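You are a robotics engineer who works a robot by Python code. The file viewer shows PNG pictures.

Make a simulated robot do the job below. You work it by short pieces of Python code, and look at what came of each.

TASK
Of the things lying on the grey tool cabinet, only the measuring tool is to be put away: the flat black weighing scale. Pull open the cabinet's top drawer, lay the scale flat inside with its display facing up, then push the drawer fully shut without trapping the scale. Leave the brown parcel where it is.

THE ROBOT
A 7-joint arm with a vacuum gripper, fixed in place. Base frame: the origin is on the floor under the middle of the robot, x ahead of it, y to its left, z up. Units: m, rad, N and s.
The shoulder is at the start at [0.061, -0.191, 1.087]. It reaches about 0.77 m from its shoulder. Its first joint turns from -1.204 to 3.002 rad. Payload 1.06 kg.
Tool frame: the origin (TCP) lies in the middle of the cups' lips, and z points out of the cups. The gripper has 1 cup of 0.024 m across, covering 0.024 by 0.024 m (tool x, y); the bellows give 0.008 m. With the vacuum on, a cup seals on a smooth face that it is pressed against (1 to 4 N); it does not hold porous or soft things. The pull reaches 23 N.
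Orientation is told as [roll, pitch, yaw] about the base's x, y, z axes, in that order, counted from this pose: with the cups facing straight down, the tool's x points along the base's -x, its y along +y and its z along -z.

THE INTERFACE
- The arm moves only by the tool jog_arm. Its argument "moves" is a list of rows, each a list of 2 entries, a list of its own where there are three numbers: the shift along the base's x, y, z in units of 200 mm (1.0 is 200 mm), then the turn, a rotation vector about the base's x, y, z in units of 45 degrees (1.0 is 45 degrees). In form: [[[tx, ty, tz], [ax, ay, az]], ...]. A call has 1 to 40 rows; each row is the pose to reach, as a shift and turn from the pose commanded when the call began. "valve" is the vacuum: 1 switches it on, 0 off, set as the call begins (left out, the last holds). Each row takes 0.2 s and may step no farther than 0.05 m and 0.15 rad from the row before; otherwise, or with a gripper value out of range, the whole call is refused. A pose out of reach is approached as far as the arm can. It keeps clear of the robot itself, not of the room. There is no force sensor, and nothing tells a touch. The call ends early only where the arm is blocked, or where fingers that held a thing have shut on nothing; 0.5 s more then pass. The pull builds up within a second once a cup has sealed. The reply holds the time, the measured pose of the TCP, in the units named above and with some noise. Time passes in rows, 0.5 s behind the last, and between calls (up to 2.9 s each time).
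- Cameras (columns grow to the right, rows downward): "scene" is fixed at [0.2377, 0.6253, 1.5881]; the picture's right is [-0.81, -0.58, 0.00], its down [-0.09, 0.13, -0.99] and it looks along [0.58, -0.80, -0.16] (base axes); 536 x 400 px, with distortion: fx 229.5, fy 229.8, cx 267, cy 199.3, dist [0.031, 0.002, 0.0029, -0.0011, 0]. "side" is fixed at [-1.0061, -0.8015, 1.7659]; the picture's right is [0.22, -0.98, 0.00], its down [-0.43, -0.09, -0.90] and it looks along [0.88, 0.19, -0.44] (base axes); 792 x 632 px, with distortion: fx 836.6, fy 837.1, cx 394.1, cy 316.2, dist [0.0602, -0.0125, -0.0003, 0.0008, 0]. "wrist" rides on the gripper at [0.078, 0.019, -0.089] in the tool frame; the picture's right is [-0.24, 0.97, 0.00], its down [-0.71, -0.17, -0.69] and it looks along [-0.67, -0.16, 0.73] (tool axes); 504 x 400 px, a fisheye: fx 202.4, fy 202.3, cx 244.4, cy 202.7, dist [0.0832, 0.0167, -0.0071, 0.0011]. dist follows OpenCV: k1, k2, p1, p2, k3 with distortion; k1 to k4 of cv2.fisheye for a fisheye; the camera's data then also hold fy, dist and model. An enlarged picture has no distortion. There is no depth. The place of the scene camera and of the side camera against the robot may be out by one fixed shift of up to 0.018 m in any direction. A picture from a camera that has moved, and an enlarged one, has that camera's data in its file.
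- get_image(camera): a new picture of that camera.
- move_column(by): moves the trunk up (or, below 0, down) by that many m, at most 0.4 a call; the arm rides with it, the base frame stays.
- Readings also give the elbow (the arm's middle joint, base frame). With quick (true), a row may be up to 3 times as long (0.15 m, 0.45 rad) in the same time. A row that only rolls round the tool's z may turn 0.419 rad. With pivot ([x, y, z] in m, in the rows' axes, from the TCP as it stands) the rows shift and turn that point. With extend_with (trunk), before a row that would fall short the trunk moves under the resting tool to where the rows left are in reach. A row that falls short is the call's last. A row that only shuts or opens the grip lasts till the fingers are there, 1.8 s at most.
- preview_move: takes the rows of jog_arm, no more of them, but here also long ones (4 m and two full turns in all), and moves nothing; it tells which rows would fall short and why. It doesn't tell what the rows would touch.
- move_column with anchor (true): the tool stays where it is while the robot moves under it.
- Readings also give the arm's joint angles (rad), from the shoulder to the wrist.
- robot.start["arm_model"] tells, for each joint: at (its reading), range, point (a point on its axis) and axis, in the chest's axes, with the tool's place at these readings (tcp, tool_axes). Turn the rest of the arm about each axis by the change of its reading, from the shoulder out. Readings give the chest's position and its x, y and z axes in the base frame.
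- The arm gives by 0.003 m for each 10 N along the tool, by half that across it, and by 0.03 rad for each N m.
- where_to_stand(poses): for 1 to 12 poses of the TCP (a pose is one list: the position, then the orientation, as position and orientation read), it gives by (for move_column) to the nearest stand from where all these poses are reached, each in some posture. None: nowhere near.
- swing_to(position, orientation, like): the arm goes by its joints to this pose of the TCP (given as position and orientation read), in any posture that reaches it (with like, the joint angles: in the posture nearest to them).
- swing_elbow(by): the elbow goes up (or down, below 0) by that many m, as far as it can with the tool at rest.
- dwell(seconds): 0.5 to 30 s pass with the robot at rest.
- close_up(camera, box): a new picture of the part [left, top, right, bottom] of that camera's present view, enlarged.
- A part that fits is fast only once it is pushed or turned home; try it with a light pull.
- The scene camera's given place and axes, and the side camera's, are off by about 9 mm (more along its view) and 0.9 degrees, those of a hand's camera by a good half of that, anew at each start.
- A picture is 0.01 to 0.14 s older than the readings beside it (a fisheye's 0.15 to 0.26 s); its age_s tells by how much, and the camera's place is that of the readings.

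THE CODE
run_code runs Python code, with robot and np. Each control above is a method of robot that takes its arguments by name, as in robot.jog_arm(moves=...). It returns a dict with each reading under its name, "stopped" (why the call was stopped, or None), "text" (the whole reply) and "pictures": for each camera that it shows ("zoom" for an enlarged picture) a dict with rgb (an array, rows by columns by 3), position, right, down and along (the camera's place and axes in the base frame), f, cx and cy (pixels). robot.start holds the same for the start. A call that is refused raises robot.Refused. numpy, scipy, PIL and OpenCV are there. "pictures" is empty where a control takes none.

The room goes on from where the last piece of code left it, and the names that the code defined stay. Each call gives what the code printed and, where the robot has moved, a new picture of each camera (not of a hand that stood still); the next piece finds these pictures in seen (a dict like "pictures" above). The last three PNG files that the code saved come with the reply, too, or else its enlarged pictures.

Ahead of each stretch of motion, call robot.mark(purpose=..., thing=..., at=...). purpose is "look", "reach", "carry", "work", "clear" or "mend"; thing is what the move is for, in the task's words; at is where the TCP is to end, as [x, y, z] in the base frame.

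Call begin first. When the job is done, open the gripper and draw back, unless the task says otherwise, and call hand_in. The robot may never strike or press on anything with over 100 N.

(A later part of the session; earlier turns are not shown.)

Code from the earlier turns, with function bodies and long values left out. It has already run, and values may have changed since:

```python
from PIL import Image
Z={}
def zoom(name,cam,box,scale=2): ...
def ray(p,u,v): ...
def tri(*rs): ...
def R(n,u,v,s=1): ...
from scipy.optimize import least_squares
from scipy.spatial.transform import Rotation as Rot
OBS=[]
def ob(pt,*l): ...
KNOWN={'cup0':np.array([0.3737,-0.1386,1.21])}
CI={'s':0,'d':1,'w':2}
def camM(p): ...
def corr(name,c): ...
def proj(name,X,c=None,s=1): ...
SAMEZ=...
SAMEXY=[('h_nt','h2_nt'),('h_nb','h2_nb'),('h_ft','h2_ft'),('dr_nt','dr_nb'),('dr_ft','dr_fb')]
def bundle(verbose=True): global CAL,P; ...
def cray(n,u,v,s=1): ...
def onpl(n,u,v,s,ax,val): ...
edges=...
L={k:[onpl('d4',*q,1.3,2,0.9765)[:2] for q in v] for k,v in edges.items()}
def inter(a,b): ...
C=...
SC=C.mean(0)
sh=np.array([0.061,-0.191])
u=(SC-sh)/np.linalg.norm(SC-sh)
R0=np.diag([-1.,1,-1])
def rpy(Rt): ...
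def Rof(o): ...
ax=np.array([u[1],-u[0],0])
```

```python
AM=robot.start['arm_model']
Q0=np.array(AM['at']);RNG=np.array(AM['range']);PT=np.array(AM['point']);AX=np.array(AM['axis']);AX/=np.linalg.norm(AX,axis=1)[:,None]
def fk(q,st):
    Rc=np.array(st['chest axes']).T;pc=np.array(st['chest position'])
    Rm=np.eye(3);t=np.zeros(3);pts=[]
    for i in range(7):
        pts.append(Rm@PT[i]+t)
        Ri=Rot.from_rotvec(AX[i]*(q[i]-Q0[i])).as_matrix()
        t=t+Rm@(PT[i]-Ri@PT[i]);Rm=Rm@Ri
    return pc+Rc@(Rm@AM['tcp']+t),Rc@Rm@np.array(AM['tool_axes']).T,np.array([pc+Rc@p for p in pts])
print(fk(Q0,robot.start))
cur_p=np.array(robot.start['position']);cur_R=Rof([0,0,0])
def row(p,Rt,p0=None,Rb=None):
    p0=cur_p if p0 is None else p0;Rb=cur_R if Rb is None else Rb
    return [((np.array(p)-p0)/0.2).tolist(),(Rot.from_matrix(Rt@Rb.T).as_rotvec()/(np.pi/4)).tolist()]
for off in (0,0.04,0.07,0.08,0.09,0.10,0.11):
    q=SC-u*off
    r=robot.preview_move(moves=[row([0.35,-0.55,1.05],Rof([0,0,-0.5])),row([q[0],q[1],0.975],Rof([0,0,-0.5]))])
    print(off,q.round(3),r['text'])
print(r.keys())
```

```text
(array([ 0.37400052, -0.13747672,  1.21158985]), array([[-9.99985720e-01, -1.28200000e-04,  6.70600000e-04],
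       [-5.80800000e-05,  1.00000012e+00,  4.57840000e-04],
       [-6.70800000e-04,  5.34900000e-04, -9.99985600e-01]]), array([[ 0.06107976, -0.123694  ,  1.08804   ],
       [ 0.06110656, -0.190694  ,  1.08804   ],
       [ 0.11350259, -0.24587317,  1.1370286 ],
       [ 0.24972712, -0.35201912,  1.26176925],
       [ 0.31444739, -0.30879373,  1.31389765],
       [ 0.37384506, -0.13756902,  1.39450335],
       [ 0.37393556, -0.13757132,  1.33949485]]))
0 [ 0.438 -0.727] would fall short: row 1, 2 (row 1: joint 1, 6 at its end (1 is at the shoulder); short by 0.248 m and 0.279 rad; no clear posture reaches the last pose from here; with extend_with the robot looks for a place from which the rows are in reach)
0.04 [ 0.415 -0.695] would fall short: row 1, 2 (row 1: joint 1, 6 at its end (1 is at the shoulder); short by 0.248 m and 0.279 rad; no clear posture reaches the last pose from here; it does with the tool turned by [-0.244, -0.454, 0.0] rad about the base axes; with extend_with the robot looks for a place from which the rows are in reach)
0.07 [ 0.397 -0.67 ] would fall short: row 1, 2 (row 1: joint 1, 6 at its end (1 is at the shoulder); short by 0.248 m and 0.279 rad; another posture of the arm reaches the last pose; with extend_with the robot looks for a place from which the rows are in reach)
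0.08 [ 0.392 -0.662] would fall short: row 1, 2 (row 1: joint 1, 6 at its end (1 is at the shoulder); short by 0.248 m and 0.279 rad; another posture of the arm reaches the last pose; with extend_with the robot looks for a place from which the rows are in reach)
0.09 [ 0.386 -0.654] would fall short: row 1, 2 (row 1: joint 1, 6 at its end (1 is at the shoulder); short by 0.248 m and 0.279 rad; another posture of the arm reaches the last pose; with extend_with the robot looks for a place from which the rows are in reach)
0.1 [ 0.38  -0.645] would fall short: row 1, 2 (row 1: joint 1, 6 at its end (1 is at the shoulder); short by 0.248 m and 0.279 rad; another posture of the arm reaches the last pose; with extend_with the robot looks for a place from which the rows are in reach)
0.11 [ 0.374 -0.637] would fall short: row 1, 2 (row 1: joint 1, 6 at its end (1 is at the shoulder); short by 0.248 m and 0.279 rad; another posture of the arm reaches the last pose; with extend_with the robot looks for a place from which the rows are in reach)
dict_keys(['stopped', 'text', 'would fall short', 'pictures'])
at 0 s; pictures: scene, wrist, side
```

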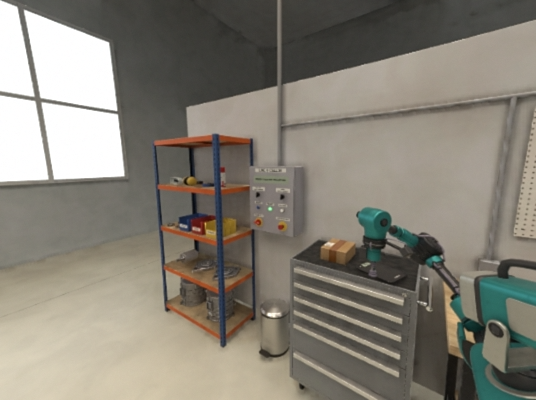

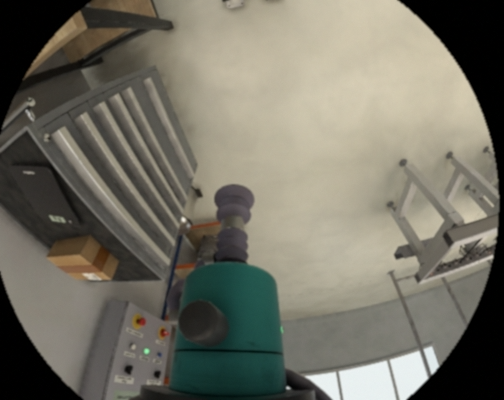

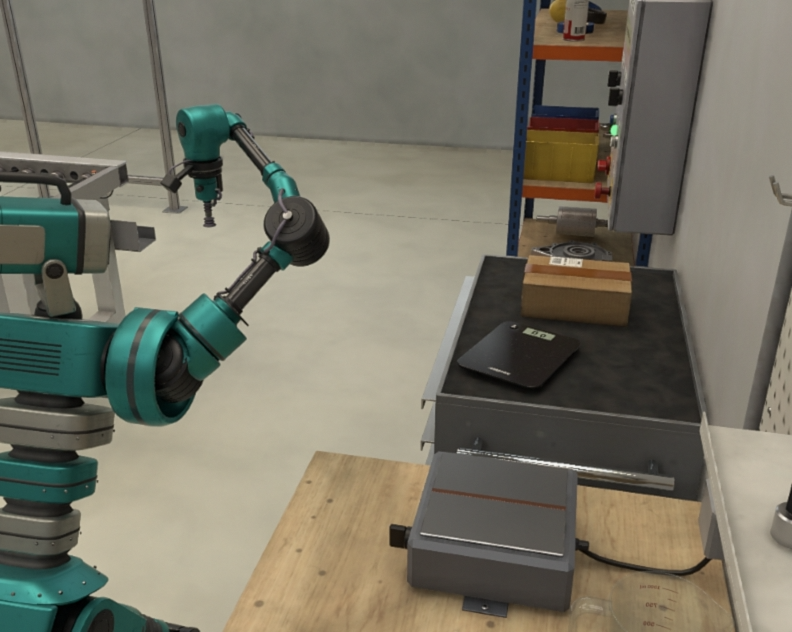

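```python
def maxreach(f,lo,hi,n=8):
    b=None
    for _ in range(n):
        m=(lo+hi)/2;r=robot.where_to_stand(poses=f(m))['by']
        if r is None: hi=m
        else: lo=m;b=r
    return round(lo,3),b
Rx=Rot.from_rotvec([0,-np.pi/2+0.01,0]).as_matrix()@R0;print(Rx[:,2])
for z in (0.7,0.8,0.9,1.0,1.087,1.2):
    print(z,maxreach(lambda m:[[m,-0.191,z,*rpy(Rx)]],0.6,1.1))
for yaw in (-2.5,-1.5,-0.5,0.5,1.5,2.5):
    print(yaw,maxreach(lambda m:[[*(sh+u*m),0.975,0,0,yaw]],0.45,0.66))
```

```text
[ 0.99995     0.         -0.00999983]
0.7 (0.871, -0.3)
0.8 (0.877, -0.3)
0.9 (0.864, -0.3)
1.0 (0.834, -0.2)
1.087 (0.817, -0.1)
1.2 (0.797, 0.0)
-2.5 (0.561, 0.0)
-1.5 (0.561, 0.0)
-0.5 (0.561, 0.0)
0.5 (0.561, 0.0)
1.5 (0.561, 0.0)
2.5 (0.561, 0.0)
at 0 s; pictures: scene, wrist, side
```

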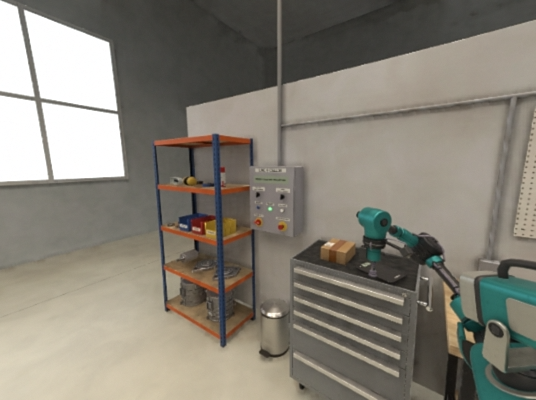

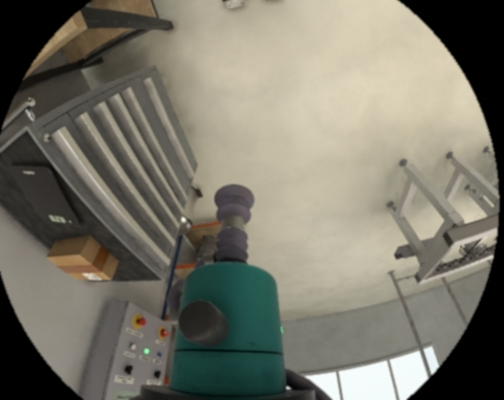

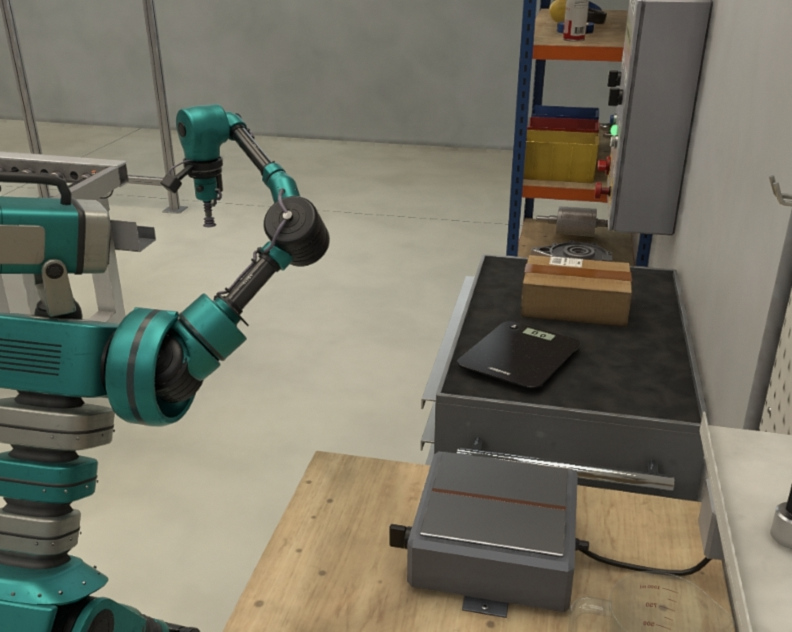

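```python
ST=robot.start
def ik(p,Rt,q0,st=None,w=0.003,elbow=None):
    st=ST if st is None else st
    def res(q):
        pp,RR,pts=fk(q,st)
        r=[pp-p,0.3*Rot.from_matrix(RR@Rt.T).as_rotvec(),w*(q-q0)]
        if elbow is not None: r.append(0.03*(pts[3]-elbow))
        return np.concatenate(r)
    s_=least_squares(res,np.clip(q0,RNG[:,0]+1e-3,RNG[:,1]-1e-3),bounds=(RNG[:,0],RNG[:,1]))
    return s_.x,np.linalg.norm(s_.fun[:6])
RD=Rof([-np.pi/2,0,0])
for x in (0.45,0.5,0.53):
  for roll in (0,0.6,-0.6):
    Rd=Rot.from_rotvec([0,roll,0]).as_matrix()@RD
    g=SC-u*0.082
    mv=[row([x,-0.52,0.867],Rd),row([x,-0.596,0.867],Rd),row([x,-0.33,0.867],Rd),row([x,-0.27,0.867],Rd),row([x-0.05,-0.3,1.02],Rof([-0.8,0,0])),row([*g,1.01],Rof([0,0,-0.5])),row([*g,0.973],Rof([0,0,-0.5]))]
    print(x,roll,robot.preview_move(moves=mv)['text'])
q=Q0.copy()
for t in np.linspace(0,1,11):
    p=cur_p+(np.array([0.5,-0.52,0.867])-cur_p)*t
    q,e=ik(p,Rof([-np.pi/2*t,0,0]),q);print(q.round(2),round(e,4),fk(q,ST)[2][3].round(3))
for y in np.linspace(-0.596,-0.27,6):
    q,e=ik(np.array([0.5,y,0.867]),RD,q);print(q.round(2),round(e,4),fk(q,ST)[2][3].round(3))
```

```text
0.45 0 would fall short: row 3, 4, 6, 7 (row 3: joint 3, 6 at its end (1 is at the shoulder); short by 0.056 m and 0.0 rad; another posture of the arm reaches the last pose; with extend_with the robot looks for a place from which the rows are in reach)
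0.45 0.6 would fall short: row 3, 4, 6, 7 (row 3: joint 3, 6 at its end (1 is at the shoulder); short by 0.055 m and 0.0 rad; another posture of the arm reaches the last pose; with extend_with the robot looks for a place from which the rows are in reach)
0.45 -0.6 would fall short: row 3, 4, 6, 7 (row 3: joint 3, 6 at its end (1 is at the shoulder); short by 0.056 m and 0.0 rad; another posture of the arm reaches the last pose; with extend_with the robot looks for a place from which the rows are in reach)
0.5 0 would fall short: row 4, 6, 7 (row 4: joint 3, 6 at its end (1 is at the shoulder); short by 0.011 m and 0.0 rad; another posture of the arm reaches the last pose; with extend_with the robot looks for a place from which the rows are in reach)
0.5 0.6 would fall short: row 2, 3, 4, 6, 7 (row 2: joint 3, 7 at its end (1 is at the shoulder); short by 0.058 m and 0.0 rad; another posture of the arm reaches the last pose; with extend_with the robot looks for a place from which the rows are in reach)
0.5 -0.6 would fall short: row 4, 6, 7 (row 4: joint 3, 6 at its end (1 is at the shoulder); short by 0.011 m and 0.0 rad; another posture of the arm reaches the last pose; with extend_with the robot looks for a place from which the rows are in reach)
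0.53 0 would fall short: row 6, 7 (row 6: joint 7 at its end (1 is at the shoulder); short by 0.13 m and 0.332 rad; another posture of the arm reaches the last pose; with extend_with the robot looks for a place from which the rows are in reach)
0.53 0.6 would fall short: row 1, 2, 3, 6, 7 (row 1: joint 3, 7 at its end (1 is at the shoulder); short by 0.079 m and 0.244 rad; another posture of the arm reaches the last pose; with extend_with the robot looks for a place from which the rows are in reach)
0.53 -0.6 would fall short: row 6, 7 (row 6: joint 1, 7 at its end (1 is at the shoulder); short by 0.126 m and 0.332 rad; another posture of the arm reaches the last pose; with extend_with the robot looks for a place from which the rows are in reach)
[ 2.79  0.66 -1.65  1.46 -0.99  2.01 -2.24] 0.0 [ 0.249 -0.353  1.261]
[ 2.84  0.71 -1.81  1.53 -1.1   2.01 -2.34] 0.0 [ 0.238 -0.366  1.26 ]
[ 2.85  0.75 -1.92  1.59 -1.24  2.01 -2.42] 0.0 [ 0.234 -0.377  1.254]
[ 2.82  0.78 -2.    1.64 -1.4   2.   -2.47] 0.0 [ 0.234 -0.385  1.243]
[ 2.79  0.81 -2.1   1.68 -1.57  1.99 -2.51] 0.0 [ 0.236 -0.391  1.233]
[ 2.75  0.81 -2.2   1.69 -1.74  1.95 -2.53] 0.0 [ 0.242 -0.394  1.221]
[ 2.69  0.81 -2.3   1.67 -1.9   1.91 -2.52] 0.0 [ 0.252 -0.393  1.208]
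[ 2.6   0.78 -2.39  1.61 -2.05  1.86 -2.5 ] 0.0 [ 0.266 -0.388  1.191]
[ 2.48  0.74 -2.47  1.5  -2.18  1.81 -2.46] 0.0 [ 0.284 -0.38   1.167]
[ 2.32  0.68 -2.52  1.32 -2.3   1.76 -2.42] 0.0 [ 0.303 -0.367  1.133]
[ 2.11  0.61 -2.54  1.05 -2.39  1.69 -2.41] 0.0 [ 0.319 -0.349  1.083]
[ 2.05  0.68 -2.55  0.84 -2.44  1.48 -2.48] 0.0 [ 0.307 -0.367  1.068]
[ 2.11  0.62 -2.55  1.03 -2.4   1.66 -2.42] 0.0 [ 0.317 -0.352  1.082]
[ 2.12  0.53 -2.52  1.13 -2.34  1.81 -2.37] 0.0 [ 0.33  -0.33   1.087]
[ 2.11  0.43 -2.47  1.17 -2.28  1.94 -2.33] 0.0 [ 0.344 -0.3    1.086]
[ 2.11  0.28 -2.49  1.15 -2.14  2.01 -2.29] 0.0 [ 0.357 -0.256  1.086]
[ 2.11  0.08 -2.57  1.07 -1.95  2.01 -2.26] 0.0051 [ 0.364 -0.2    1.086]
at 0 s; pictures: scene, wrist, side
```

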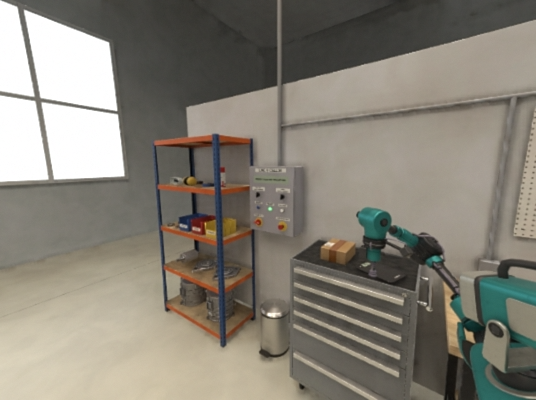

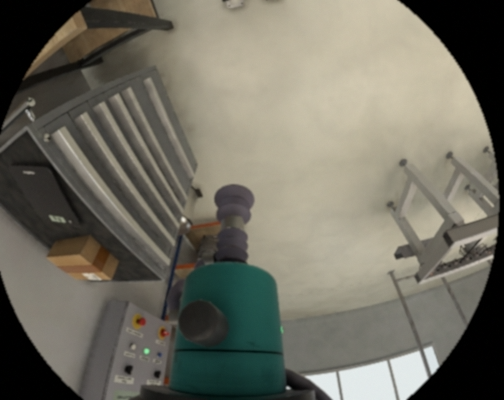

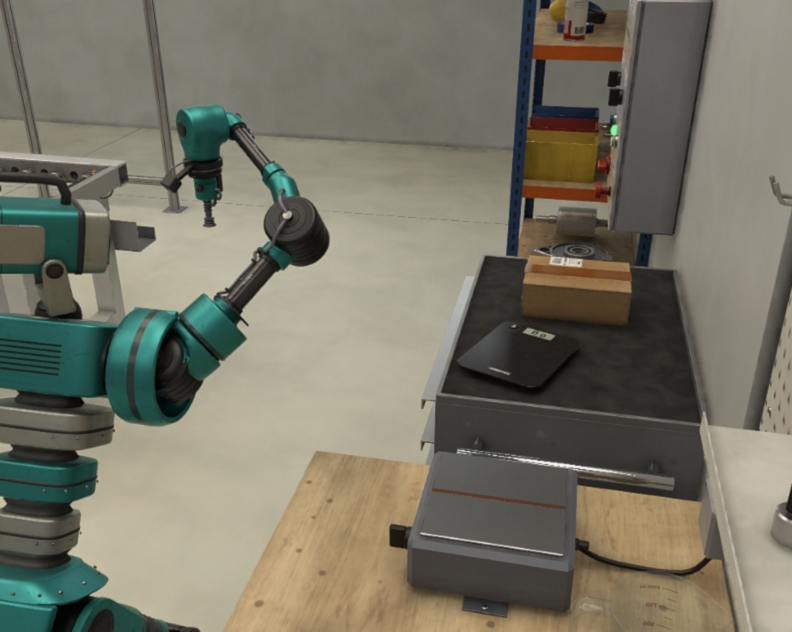

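```python
x=0.525
for yaw in (-1.5,-1.0,0,0.5,1.0):
  for off in (0.085,0.075):
    g=SC-u*off
    mv=[row([x,-0.52,0.867],RD),row([x,-0.6,0.867],RD),row([x,-0.31,0.867],RD),row([x,-0.26,0.867],RD),row([x-0.05,-0.3,1.02],Rof([-0.8,0,yaw/3])),row([*(g-u*0.03),1.01],Rof([0,0,yaw])),row([*g,0.973],Rof([0,0,yaw])),row([0.42,-0.47,1.02],Rof([0,0,yaw+0.36])),row([0.43,-0.46,0.86],Rof([0,0,yaw+0.36]))]
    print(yaw,off,robot.preview_move(moves=mv)['text'])
```

```text
-1.5 0.085 every row is in reach
-1.5 0.075 would fall short: row 7 (row 7: joint 4 at its end (1 is at the shoulder); short by 0.008 m and 0.0 rad; another posture of the arm reaches the last pose; with extend_with the robot looks for a place from which the rows are in reach)
-1.0 0.085 every row is in reach
-1.0 0.075 would fall short: row 7 (row 7: joint 7 at its end (1 is at the shoulder); short by 0.023 m and 0.0 rad; another posture of the arm reaches the last pose; with extend_with the robot looks for a place from which the rows are in reach)
0 0.085 would fall short: row 6, 7, 8, 9 (row 6: joint 7 at its end (1 is at the shoulder); short by 0.18 m and 0.419 rad; another posture of the arm reaches the last pose; with extend_with the robot looks for a place from which the rows are in reach)
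0 0.075 would fall short: row 6, 7, 8, 9 (row 6: joint 1, 7 at its end (1 is at the shoulder); short by 0.185 m and 0.419 rad; another posture of the arm reaches the last pose; with extend_with the robot looks for a place from which the rows are in reach)
0.5 0.085 would fall short: row 6, 7, 8, 9 (row 6: joint 1, 7 at its end (1 is at the shoulder); short by 0.239 m and 0.611 rad; another posture of the arm reaches the last pose; with extend_with the robot looks for a place from which the rows are in reach)
0.5 0.075 would fall short: row 6, 7, 8, 9 (row 6: joint 1, 7 at its end (1 is at the shoulder); short by 0.246 m and 0.593 rad; another posture of the arm reaches the last pose; with extend_with the robot looks for a place from which the rows are in reach)
1.0 0.085 would fall short: row 6, 7, 8, 9 (row 6: joint 1, 7 at its end (1 is at the shoulder); short by 0.28 m and 0.838 rad; another posture of the arm reaches the last pose; with extend_with the robot looks for a place from which the rows are in reach)
1.0 0.075 would fall short: row 6, 7, 8, 9 (row 6: joint 1, 7 at its end (1 is at the shoulder); short by 0.284 m and 0.838 rad; another posture of the arm reaches the last pose; with extend_with the robot looks for a place from which the rows are in reach)
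at 0 s; pictures: scene, wrist, side
```

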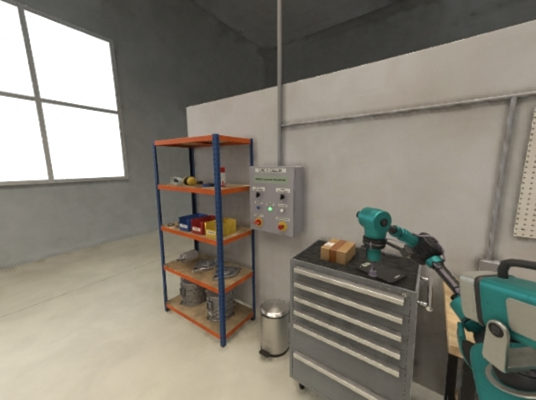

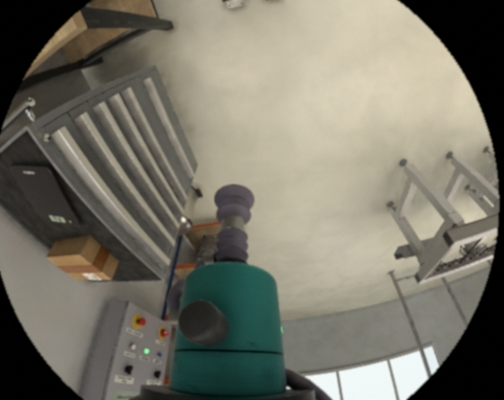

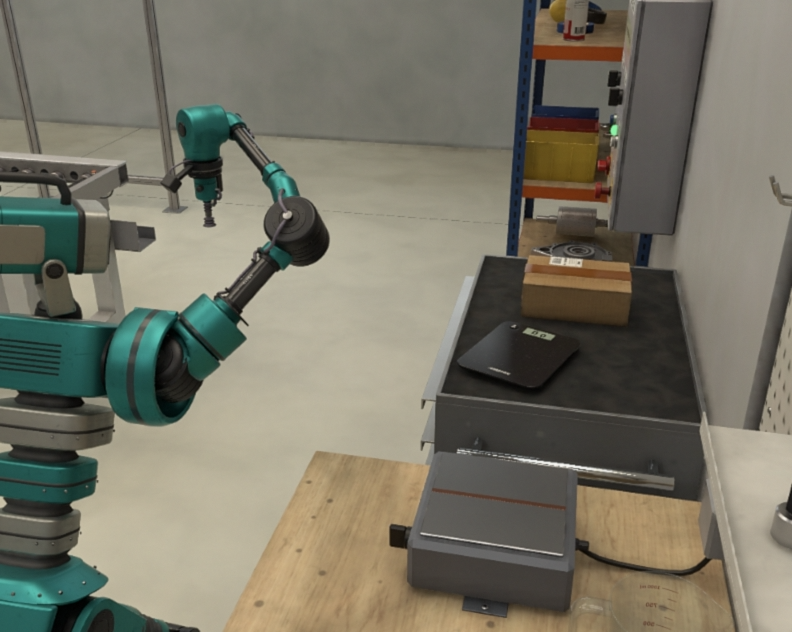

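```python
from scipy.spatial.transform import Slerp
from scipy.ndimage import gaussian_filter1d
def path(wps,v=0.04,w=0.12,smooth=0.08,ramp=3):
    """wps: list of (p,R); rounded corners, eased ends; v,w per row"""
    ps=[cur_p]+[np.array(a[0],float) for a in wps];Rs=[cur_R]+[a[1] for a in wps]
    seg=[max(np.linalg.norm(ps[i+1]-ps[i])/(wps[i][2] if len(wps[i])>2 else v),Rot.from_matrix(Rs[i+1]@Rs[i].T).magnitude()/w,1e-3) for i in range(len(wps))]
    T=np.r_[0,np.cumsum(seg)];N=2001;t=np.linspace(0,T[-1],N)
    Pp=np.stack([np.interp(t,T,np.array(ps)[:,k]) for k in range(3)],1)
    Qq=Slerp(T,Rot.from_matrix(Rs))(np.clip(t,0,T[-1])).as_quat()
    for i in range(1,N):
        if Qq[i]@Qq[i-1]<0: Qq[i]*=-1
    A=np.c_[Pp,Qq]
    if smooth and len(wps)>1:
        E=np.r_[2*A[0]-A[:0:-1],A,2*A[-1]-A[-2::-1]]
        A=gaussian_filter1d(E,smooth*N,axis=0)[N-1:2*N-1]
    n=int(np.ceil(T[-1]+ramp));k=np.arange(n)+.5
    sp=np.minimum(1,np.minimum(k,n-k)/max(ramp,1e-6));s_=np.cumsum(sp)/sp.sum()
    out=[]
    for f in s_:
        a=A[int(round(f*(N-1)))];out.append((a[:3],Rot.from_quat(a[3:]).as_matrix()))
    out[-1]=(ps[-1],Rs[-1])
    return out
def rows(pl): return [row(p,Rm) for p,Rm in pl]
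def go(pl,valve=None,check=True):
    global cur_p,cur_R,ST
    mv=rows(pl)
    if check:
        t=robot.preview_move(moves=mv)['text']
        if 'every row' not in t: print('NOT MOVED:',t);return None
    r=robot.jog_arm(moves=mv,**({} if valve is None else {'valve':valve}))
    cur_p,cur_R=np.array(pl[-1][0]),pl[-1][1];ST=r
    print(len(mv),'rows;',r['text'],'\nstopped',r['stopped'],'err',(np.array(r['position'])-cur_p).round(4))
    return r
pl=path([([0.515,-0.43,0.885],Rof([-1.42,0,0])),([0.525,-0.53,0.867],RD,0.03)],smooth=0.06)
robot.mark(purpose='reach',thing="the cabinet's top drawer",at=[0.525,-0.595,0.867])
r=go(pl,valve=0)
```

```text
19 rows; t: 4.2
position: [0.5243, -0.5303, 0.8695]
orientation: [-1.566, -0.004, 0.0]
joint angles: [2.042, 0.592, -2.423, 0.881, -2.463, 1.635, -2.519]
elbow: [0.3217, -0.3417, 1.0667]
joints allow a turn about the tool's z of: [5.585, -0.524]
trunk travel left (down, up): [-0.382, 0.111]
chest position: [0.0431, 0.0007, 1.0973]
chest axes: [[0.8916, 0.0, -0.4528], [0.0, 1.0, 0.0], [0.4528, 0.0, 0.8916]] 
stopped None err [-0.0007 -0.0003  0.0025]
at 4 s; pictures: scene, wrist, side
```

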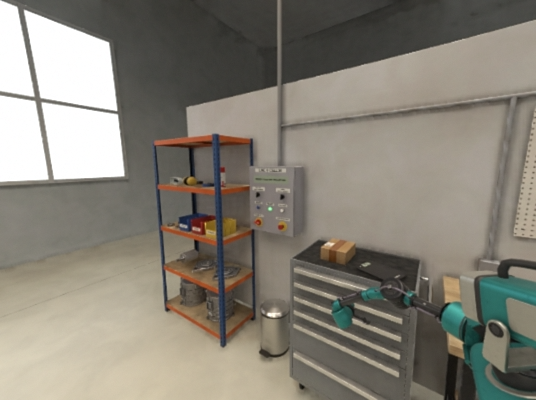

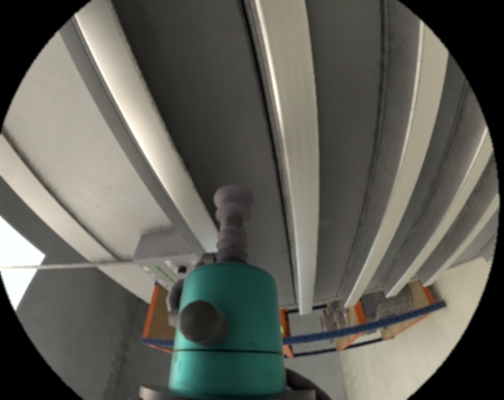

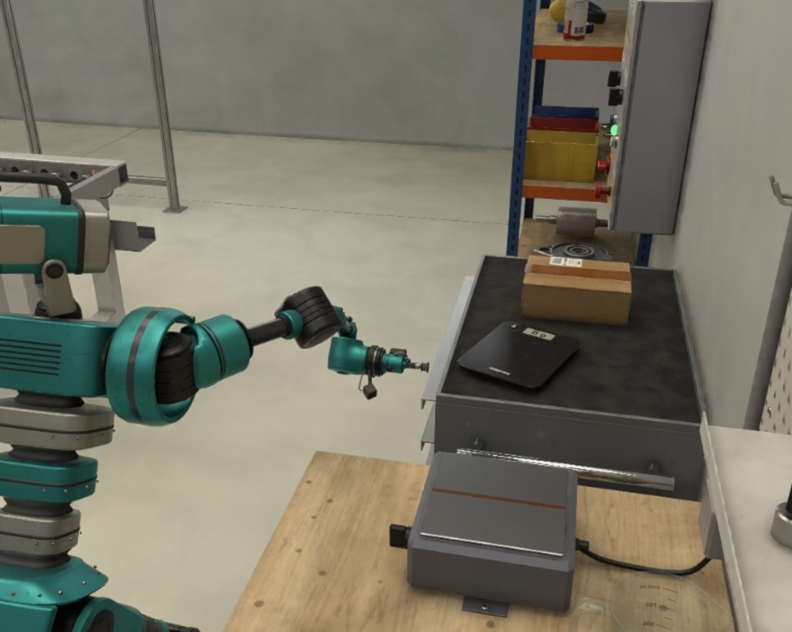

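```python
from PIL import ImageDraw
def overlay(name,s,lines=(),pts=()):
    im=Image.open(name+'.png').convert('RGB');d=ImageDraw.Draw(im)
    o,M=corr(name,CAL)
    for a,b in lines:
        X=np.linspace(a,b,120);X=X[((X-o)@M)[:,2]>0.01]
        if len(X):
            for q in proj(name,X,None,s): d.ellipse([q[0]-1,q[1]-1,q[0]+1,q[1]+1],fill=(255,0,0))
    for X in pts:
        q=proj(name,X,None,s);d.line([q[0]-7,q[1],q[0]+7,q[1]],fill=(0,255,0));d.line([q[0],q[1]-7,q[0],q[1]+7],fill=(0,255,0));print(name,np.round(X,4),q.round(1))
    im.save(name+'.png')
g=robot.get_image(camera='wrist');print(g['text'])
LINES=[(P[a],P[b]) for a,b in [('fn','ff'),('h_nt','h_ft'),('h_nb','h_fb'),('h2_nt','h2_ft'),('dr_nb','dr_fb')]]
zoom('d5','side',[345,320,477,425],1.3);overlay('d5',1.3,LINES,[np.array(r['position'])])
zoom('w4','wrist',[110,50,370,310],2);overlay('w4',2,LINES,[np.array(r['position'])])
zoom('s5','scene',[325,270,415,337],2);overlay('s5',2,LINES,[np.array(r['position'])])
print(Z['w4']['position'],Z['w4']['along'],r['pictures'].get('wrist',{}).get('position'))
```

```text
taken
d5 6.00 times; it has an f, cx and cy of its own (632, 792, 3) 5021.5 294.6 -21.2
d5 [ 0.5243 -0.5303  0.8695] [636.9 367.8]
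w4 1.46 times; it has an f, cx and cy of its own (504, 504, 3) 296.4 262.7 305.4
w4 [ 0.5243 -0.5303  0.8695] [496.4 597.9]
s5 6.00 times; it has an f, cx and cy of its own (396, 536, 3) 1376.1 -340.7 -414.7
s5 [ 0.5243 -0.5303  0.8695] [348.7 351.4]
[ 0.4471 -0.4404  0.8501] [ 0.6656 -0.7285  0.1619] None
at 4 s; pictures: d5.png, w4.png, s5.png
```

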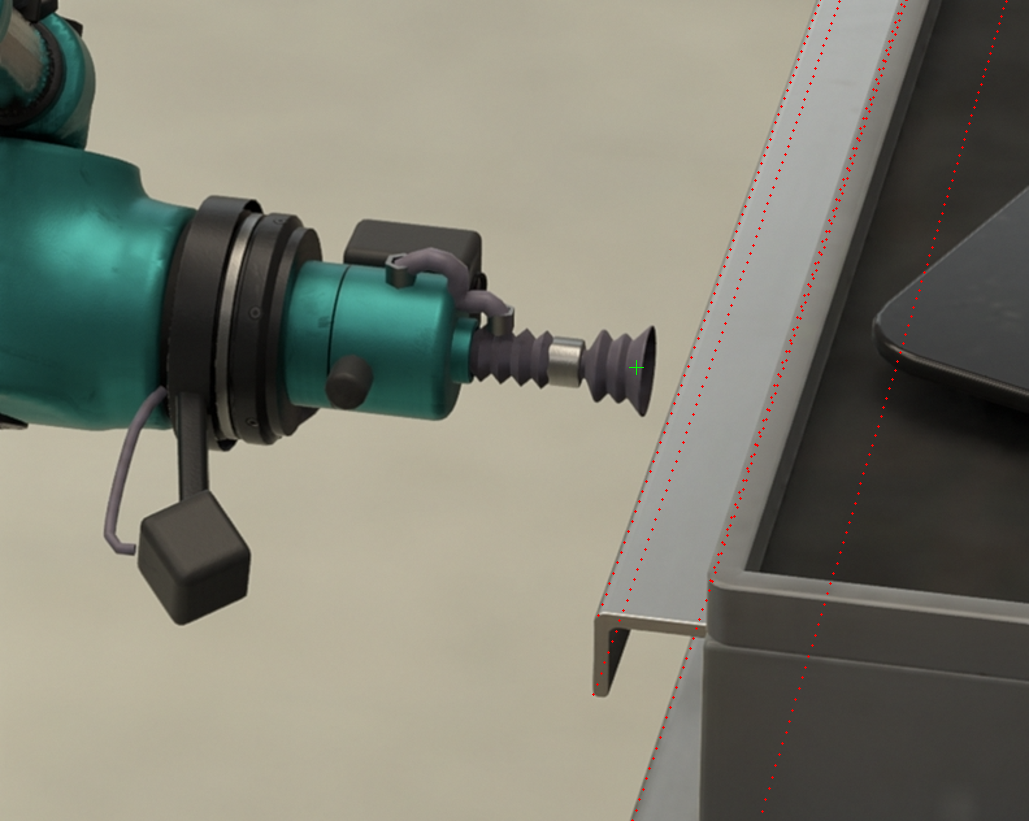

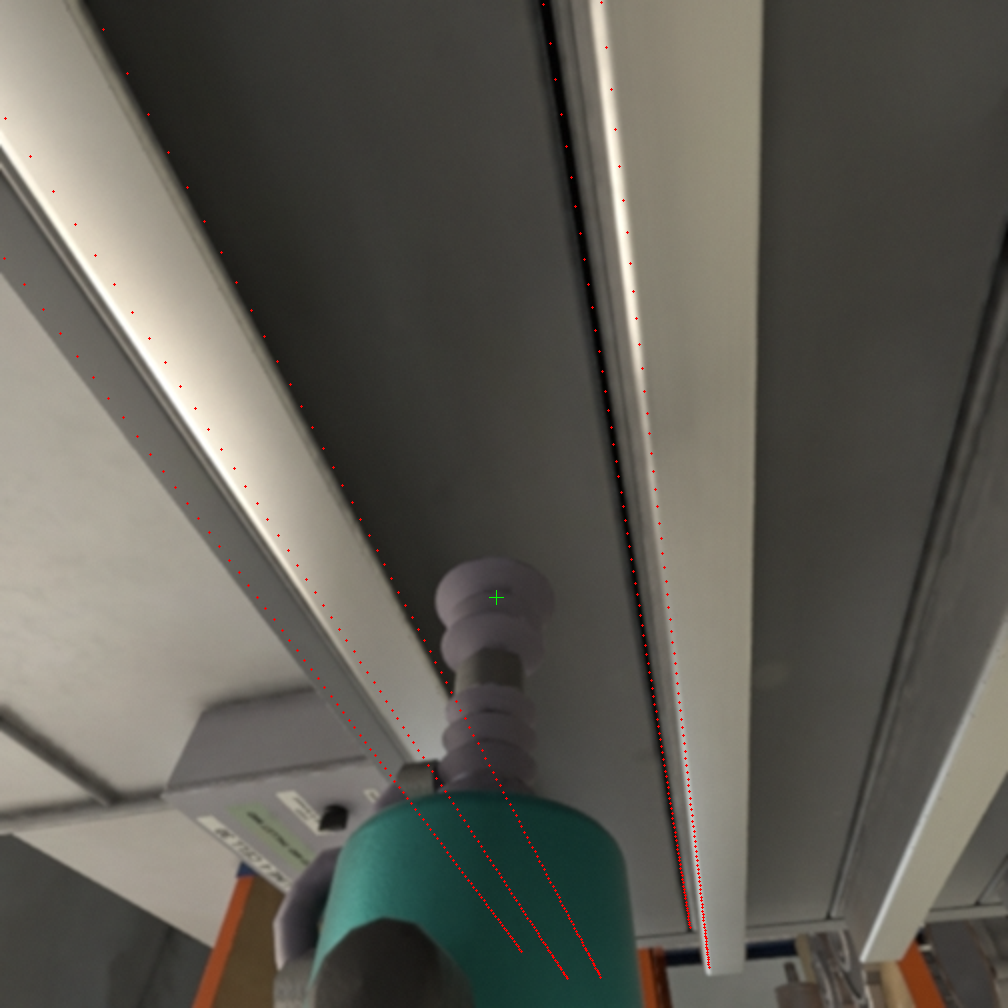

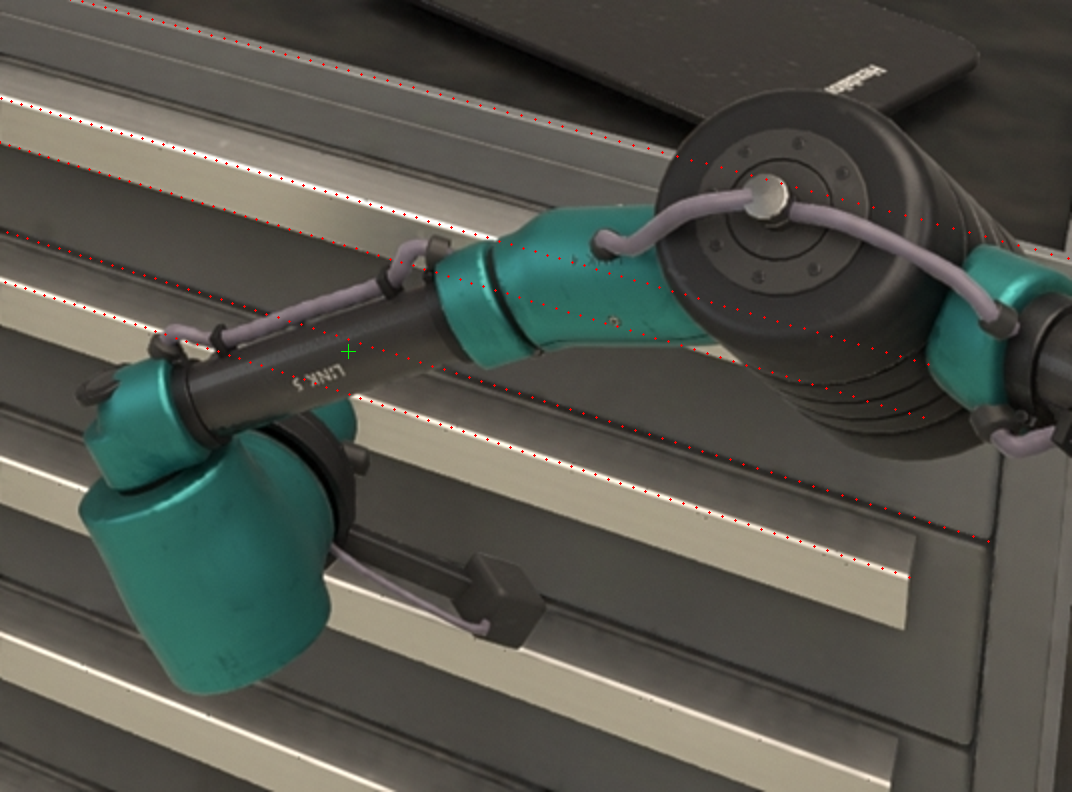

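```python
print({k:v for k,v in g.items() if k!='pictures'})
Mw0=camM(Z['w3']);TC=(KNOWN['cup0']-Z['w3']['position'])@Mw0
def tcp_of(n): return np.array(Z[n]['position'])+camM(Z[n])@TC
print(tcp_of('w4'))
KNOWN['cup1']=np.array([0.5244,-0.530,0.869])
ob('cup1',('d5',648,371,1.3),('w4',494.5,601,2))
LOBS=[('h_nb','h_fb','w4',83,0,2),('h_nb','h_fb','w4',447,690,2),('h_nt','h_ft','w4',0,153,2),('h_nt','h_ft','w4',407,750,2),
('h2_nt','h2_ft','w4',597,0,2),('h2_nt','h2_ft','w4',650,490,2),('dr_nb','dr_fb','w4',544,0,2),('dr_nb','dr_fb','w4',660,760,2),('fn','ff','w4',0,272,2),('fn','ff','w4',365,755,2)]
def bundle(verbose=True):
    global CAL,P
    names=sorted({o[0] for o in OBS})
    X0=[KNOWN[n] if n in KNOWN else tri(*[R(*o[1:5]) for o in OBS if o[0]==n])[0] for n in names]
    def res(x):
        c=x[:18].reshape(3,6);X=dict(zip(names,x[21:].reshape(-1,3)));r=[];sh=x[18:21]
        for o in OBS:
            d=np.linalg.norm(X[o[0]]-Z[o[1]]['position'])
            sig=np.hypot(2.0,0.0005/d*Z[o[1]]['f']*o[4])
            r+=list((proj(o[1],X[o[0]],c,o[4])-o[2:4])/sig)
        for a,b,n,uu,vv,s in LOBS:
            o,M=corr(n,c);p=Z[n];d=M@np.array([((uu+.5)/s-.5-p['cx'])/p['f'],((vv+.5)/s-.5-p['cy'])/p['f'],1])
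            nn=np.cross(d,X[b]-X[a]);r.append((X[a]-o)@nn/np.linalg.norm(nn)/0.0008)
        for n in KNOWN: r+=list((X[n]-KNOWN[n])/0.0006)
        for a,b in SAMEZ: r.append((X[a][2]-X[b][2])/0.001)
        for a,b in SAMEXY: r+=list((X[a][:2]-X[b][:2])/0.001)
        r+=list((c[0,:3]-sh@camM(Z['s1']))/0.006)+list((c[1,:3]-sh@camM(Z['d1']))/0.006)+list(c[2,:3]/0.004)+list(sh/0.008)
        r+=list(c[0,3:]/0.01)+list(c[1,3:]/0.01)+list(c[2,3:]/0.006)
        return np.array(r)
    sol=least_squares(res,np.r_[np.zeros(21),np.ravel(X0)],x_scale=0.01)
    CAL=sol.x[:18].reshape(3,6);P=dict(zip(names,sol.x[21:].reshape(-1,3)))
    sd=np.sqrt(np.diag(np.linalg.inv(sol.jac.T@sol.jac)))[21:].reshape(-1,3)
    print('cost',sol.cost,len(sol.fun),'\n',CAL.round(4))
    if verbose:
        for n,s_ in zip(names,sd): print(n,P[n].round(4),s_.round(4))
    for i,o in enumerate(OBS):
        e=sol.fun[2*i:2*i+2]
        if np.abs(e).max()>2: print('res',o,e.round(1))
    print(sol.fun[2*len(OBS):2*len(OBS)+len(LOBS)].round(1))
bundle()
```

```text
{'stopped': None, 'text': 'taken', 'taken': ''}
[ 0.52421239 -0.5290461   0.86922348]
cost 20.637699748920166 195 
 [[-0.0071  0.0185 -0.0043  0.006   0.0008  0.0101]
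 [-0.0027  0.01    0.0195 -0.0025 -0.0021 -0.0004]
 [ 0.0053 -0.0008 -0.0049  0.0029  0.0058  0.0026]]
D1 [ 0.5415 -0.7305  0.9767] [0.0017 0.001  0.001 ]
D2 [ 0.5197 -0.7217  0.9762] [0.0017 0.001  0.001 ]
D3 [ 0.5199 -0.7865  0.977 ] [0.0018 0.0011 0.001 ]
D4 [ 0.4977 -0.778   0.9767] [0.0018 0.0011 0.001 ]
T [ 0.5383 -0.7023  0.9789] [0.0017 0.001  0.001 ]
bf [ 0.9367 -1.0459  0.968 ] [0.0035 0.0026 0.0013]
cup0 [ 0.3737 -0.1384  1.2098] [0.0005 0.0005 0.0005]
cup1 [ 0.5244 -0.5301  0.8692] [0.0005 0.0005 0.0005]
dr_fb [ 0.9153 -0.5883  0.8383] [0.0027 0.0019 0.001 ]
dr_ft [ 0.9156 -0.5883  0.9297] [0.0027 0.002  0.0011]
dr_nb [ 0.2859 -0.5901  0.8383] [0.0014 0.0017 0.001 ]
dr_nt [ 0.2855 -0.59    0.9293] [0.0013 0.0019 0.0011]
ff [ 0.9368 -0.5893  0.9684] [0.0028 0.0014 0.001 ]
fn [ 0.2623 -0.5915  0.9683] [0.0013 0.001  0.0008]
fn_in [ 0.2695 -0.5982  0.9676] [0.0013 0.0011 0.0009]
h2_ft [ 0.8916 -0.5556  0.832 ] [0.0025 0.0016 0.001 ]
h2_nb [ 0.3104 -0.5562  0.8092] [0.0014 0.001  0.0011]
h2_nt [ 0.3102 -0.5568  0.8321] [0.0013 0.001  0.0008]
h_fb [ 0.8929 -0.557   0.9018] [0.0026 0.0018 0.001 ]
h_ft [ 0.8915 -0.5556  0.9256] [0.0025 0.0014 0.0009]
h_nb [ 0.3104 -0.5564  0.9022] [0.0013 0.0009 0.0008]
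h_nt [ 0.3101 -0.5568  0.9256] [0.0013 0.0009 0.0008]
p1 [ 0.6251 -0.7105  1.0366] [0.0019 0.0016 0.0011]
p2 [ 0.626  -0.9276  1.0364] [0.0024 0.0019 0.0013]
p3 [ 0.6257 -0.7096  0.96  ] [0.0018 0.0011 0.001 ]
p4 [ 0.7839 -0.71    1.0365] [0.0023 0.0017 0.0011]
[ 0.7  0.6 -1.1  0.1  0.3 -0.4  0.8 -0.7  0.  -0.3]
at 4 s; pictures: none, as the robot has not moved
```

```python
pl=[(np.array([0.525,y,0.866]),RD) for y in (-0.540,-0.556,-0.572,-0.583,-0.589,-0.5925,-0.5945,-0.5945)]
r=go(pl,valve=1)
zoom('w5','wrist',[190,160,280,250],2)
zoom('d6','side',[345,320,477,425],1.3)
```

```text
8 rows; t: 5.9
position: [0.5232, -0.5891, 0.8677]
orientation: [-1.574, 0.003, -0.002]
joint angles: [1.96, 0.621, -2.407, 0.663, -2.489, 1.45, -2.587]
elbow: [0.3147, -0.3501, 1.0457]
joints allow a turn about the tool's z of: [5.585, -0.349]
trunk travel left (down, up): [-0.382, 0.111]
chest position: [0.0414, 0.0018, 1.0971]
chest axes: [[0.8922, -0.0007, -0.4516], [0.0, 1.0, -0.0014], [0.4516, 0.0012, 0.8922]] 
stopped None err [-0.0018  0.0054  0.0017]
w5 5.43 times; it has an f, cx and cy of its own (504, 504, 3) 1098.3 305.6 238.6
d6 6.00 times; it has an f, cx and cy of its own (632, 792, 3) 5021.5 294.6 -21.2
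at 6 s; pictures: scene, wrist, side, w5.png, d6.png
```

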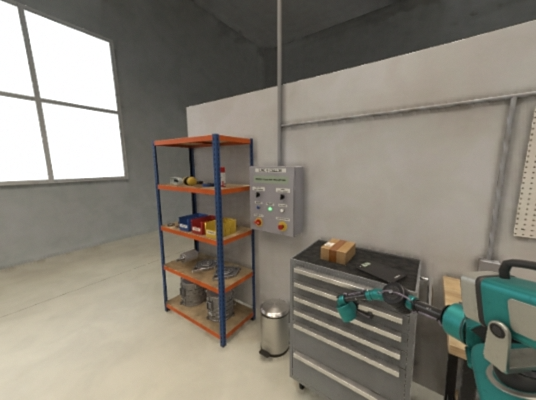

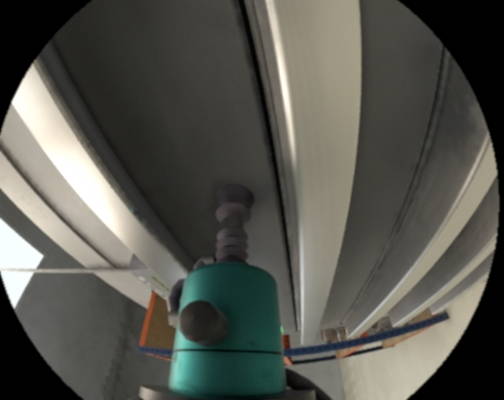

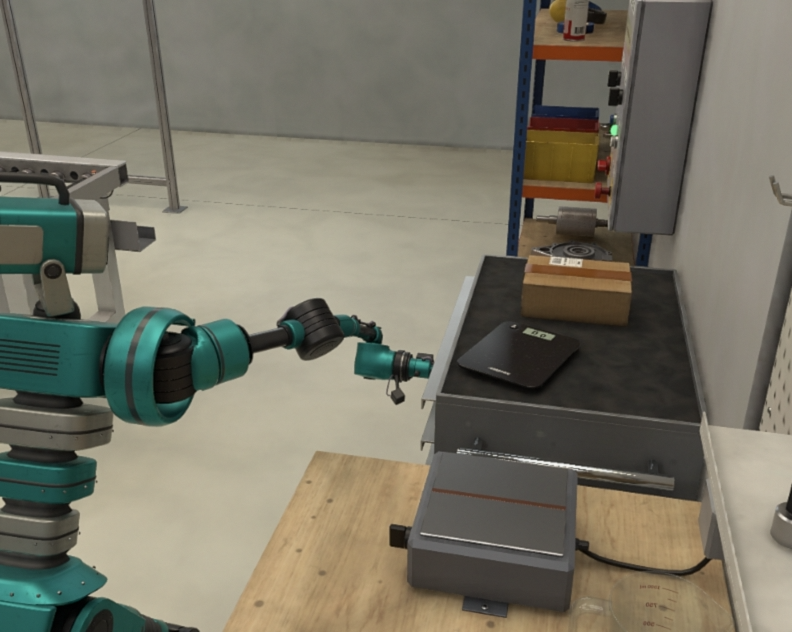

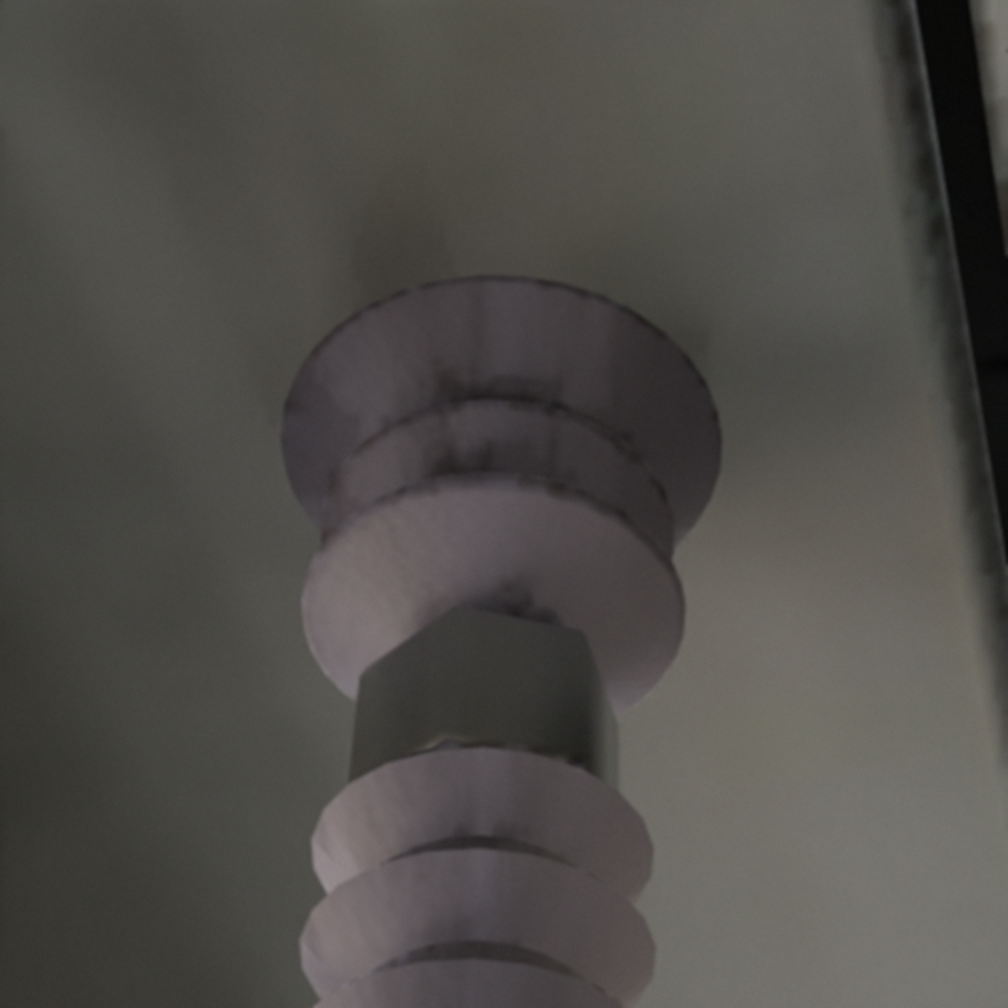

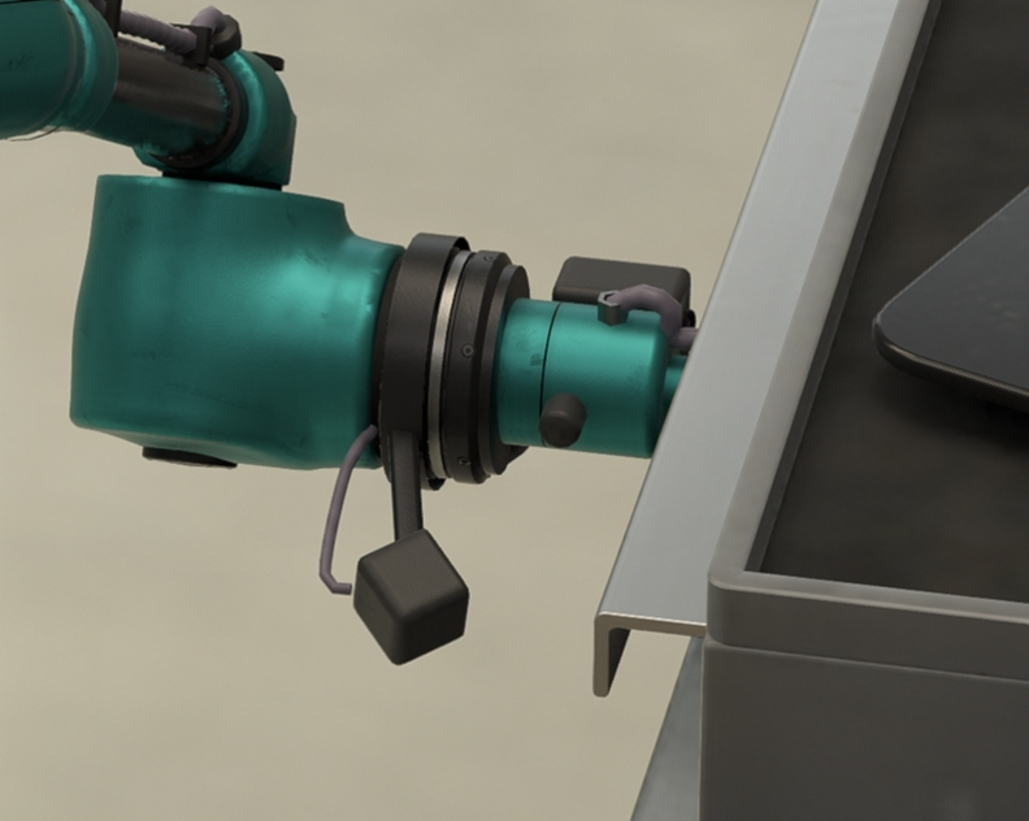

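```python
robot.mark(purpose='work',thing="the cabinet's top drawer",at=[0.525,-0.32,0.866])
pl=[(np.array([0.525,y,0.866]),RD) for y in (-0.592,-0.589,-0.585,-0.580,-0.574,-0.566,-0.557,-0.548)]
r=go(pl,valve=1)
```

```text
8 rows; t: 7.9
position: [0.5229, -0.5508, 0.8671]
orientation: [-1.574, 0.003, -0.001]
joint angles: [2.019, 0.606, -2.429, 0.824, -2.47, 1.581, -2.534]
elbow: [0.3178, -0.346, 1.0578]
joints allow a turn about the tool's z of: [5.585, -0.349]
trunk travel left (down, up): [-0.382, 0.111]
chest position: [0.0423, -0.001, 1.0971]
chest axes: [[0.8918, 0.0002, -0.4525], [0.0, 1.0, 0.0004], [0.4525, -0.0004, 0.8918]] 
stopped None err [-0.0021 -0.0028  0.0011]
at 8 s; pictures: scene, wrist, side
```

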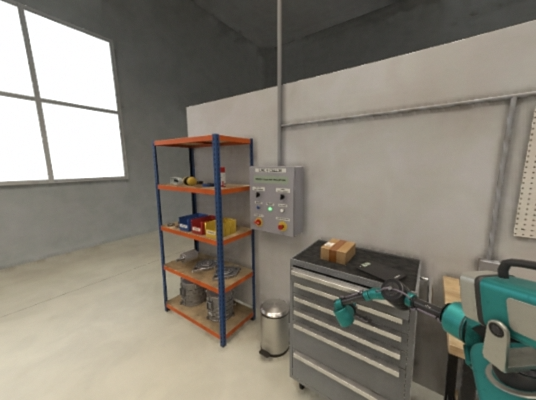

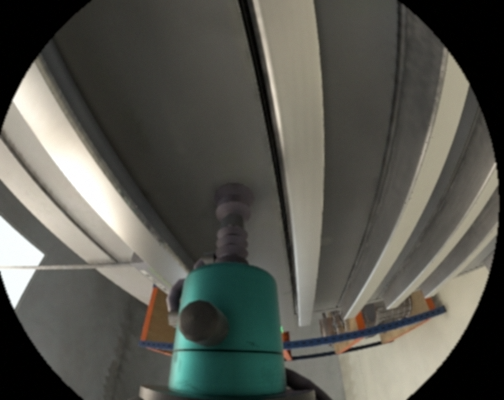

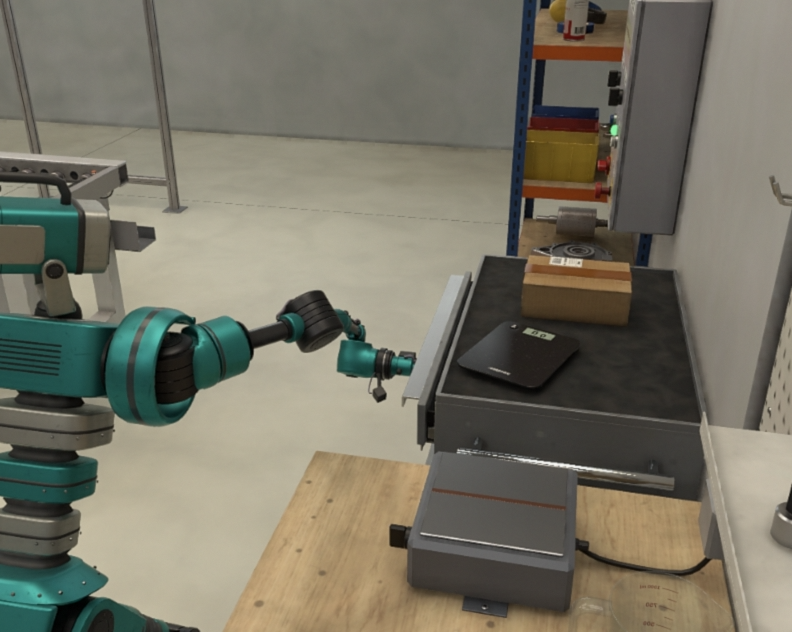

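```python
pl=path([([0.524,-0.315,0.866],RD)],v=0.02,ramp=3)
r=go(pl,valve=1)
zoom('d7','side',[270,250,500,480],1.3)
zoom('s6','scene',[275,235,425,345],2)
```

```text
15 rows; t: 11.2
position: [0.5227, -0.3177, 0.8674]
orientation: [-1.574, 0.003, -0.001]
joint angles: [2.056, 0.22, -2.417, 1.0, -2.201, 2.014, -2.388]
elbow: [0.3607, -0.2412, 1.0708]
joints allow a turn about the tool's z of: [5.236, -0.524]
trunk travel left (down, up): [-0.382, 0.111]
chest position: [0.0424, -0.001, 1.0973]
chest axes: [[0.8919, 0.0002, -0.4523], [0.0, 1.0, 0.0004], [0.4523, -0.0003, 0.8919]] 
stopped None err [-0.0013 -0.0027  0.0014]
d7 2.76 times; it has an f, cx and cy of its own (632, 792, 3) 2304.9 421.0 182.1
s6 3.63 times; it has an f, cx and cy of its own (396, 536, 3) 832.4 -29.1 -124.7
at 11 s; pictures: scene, wrist, side, d7.png, s6.png
```

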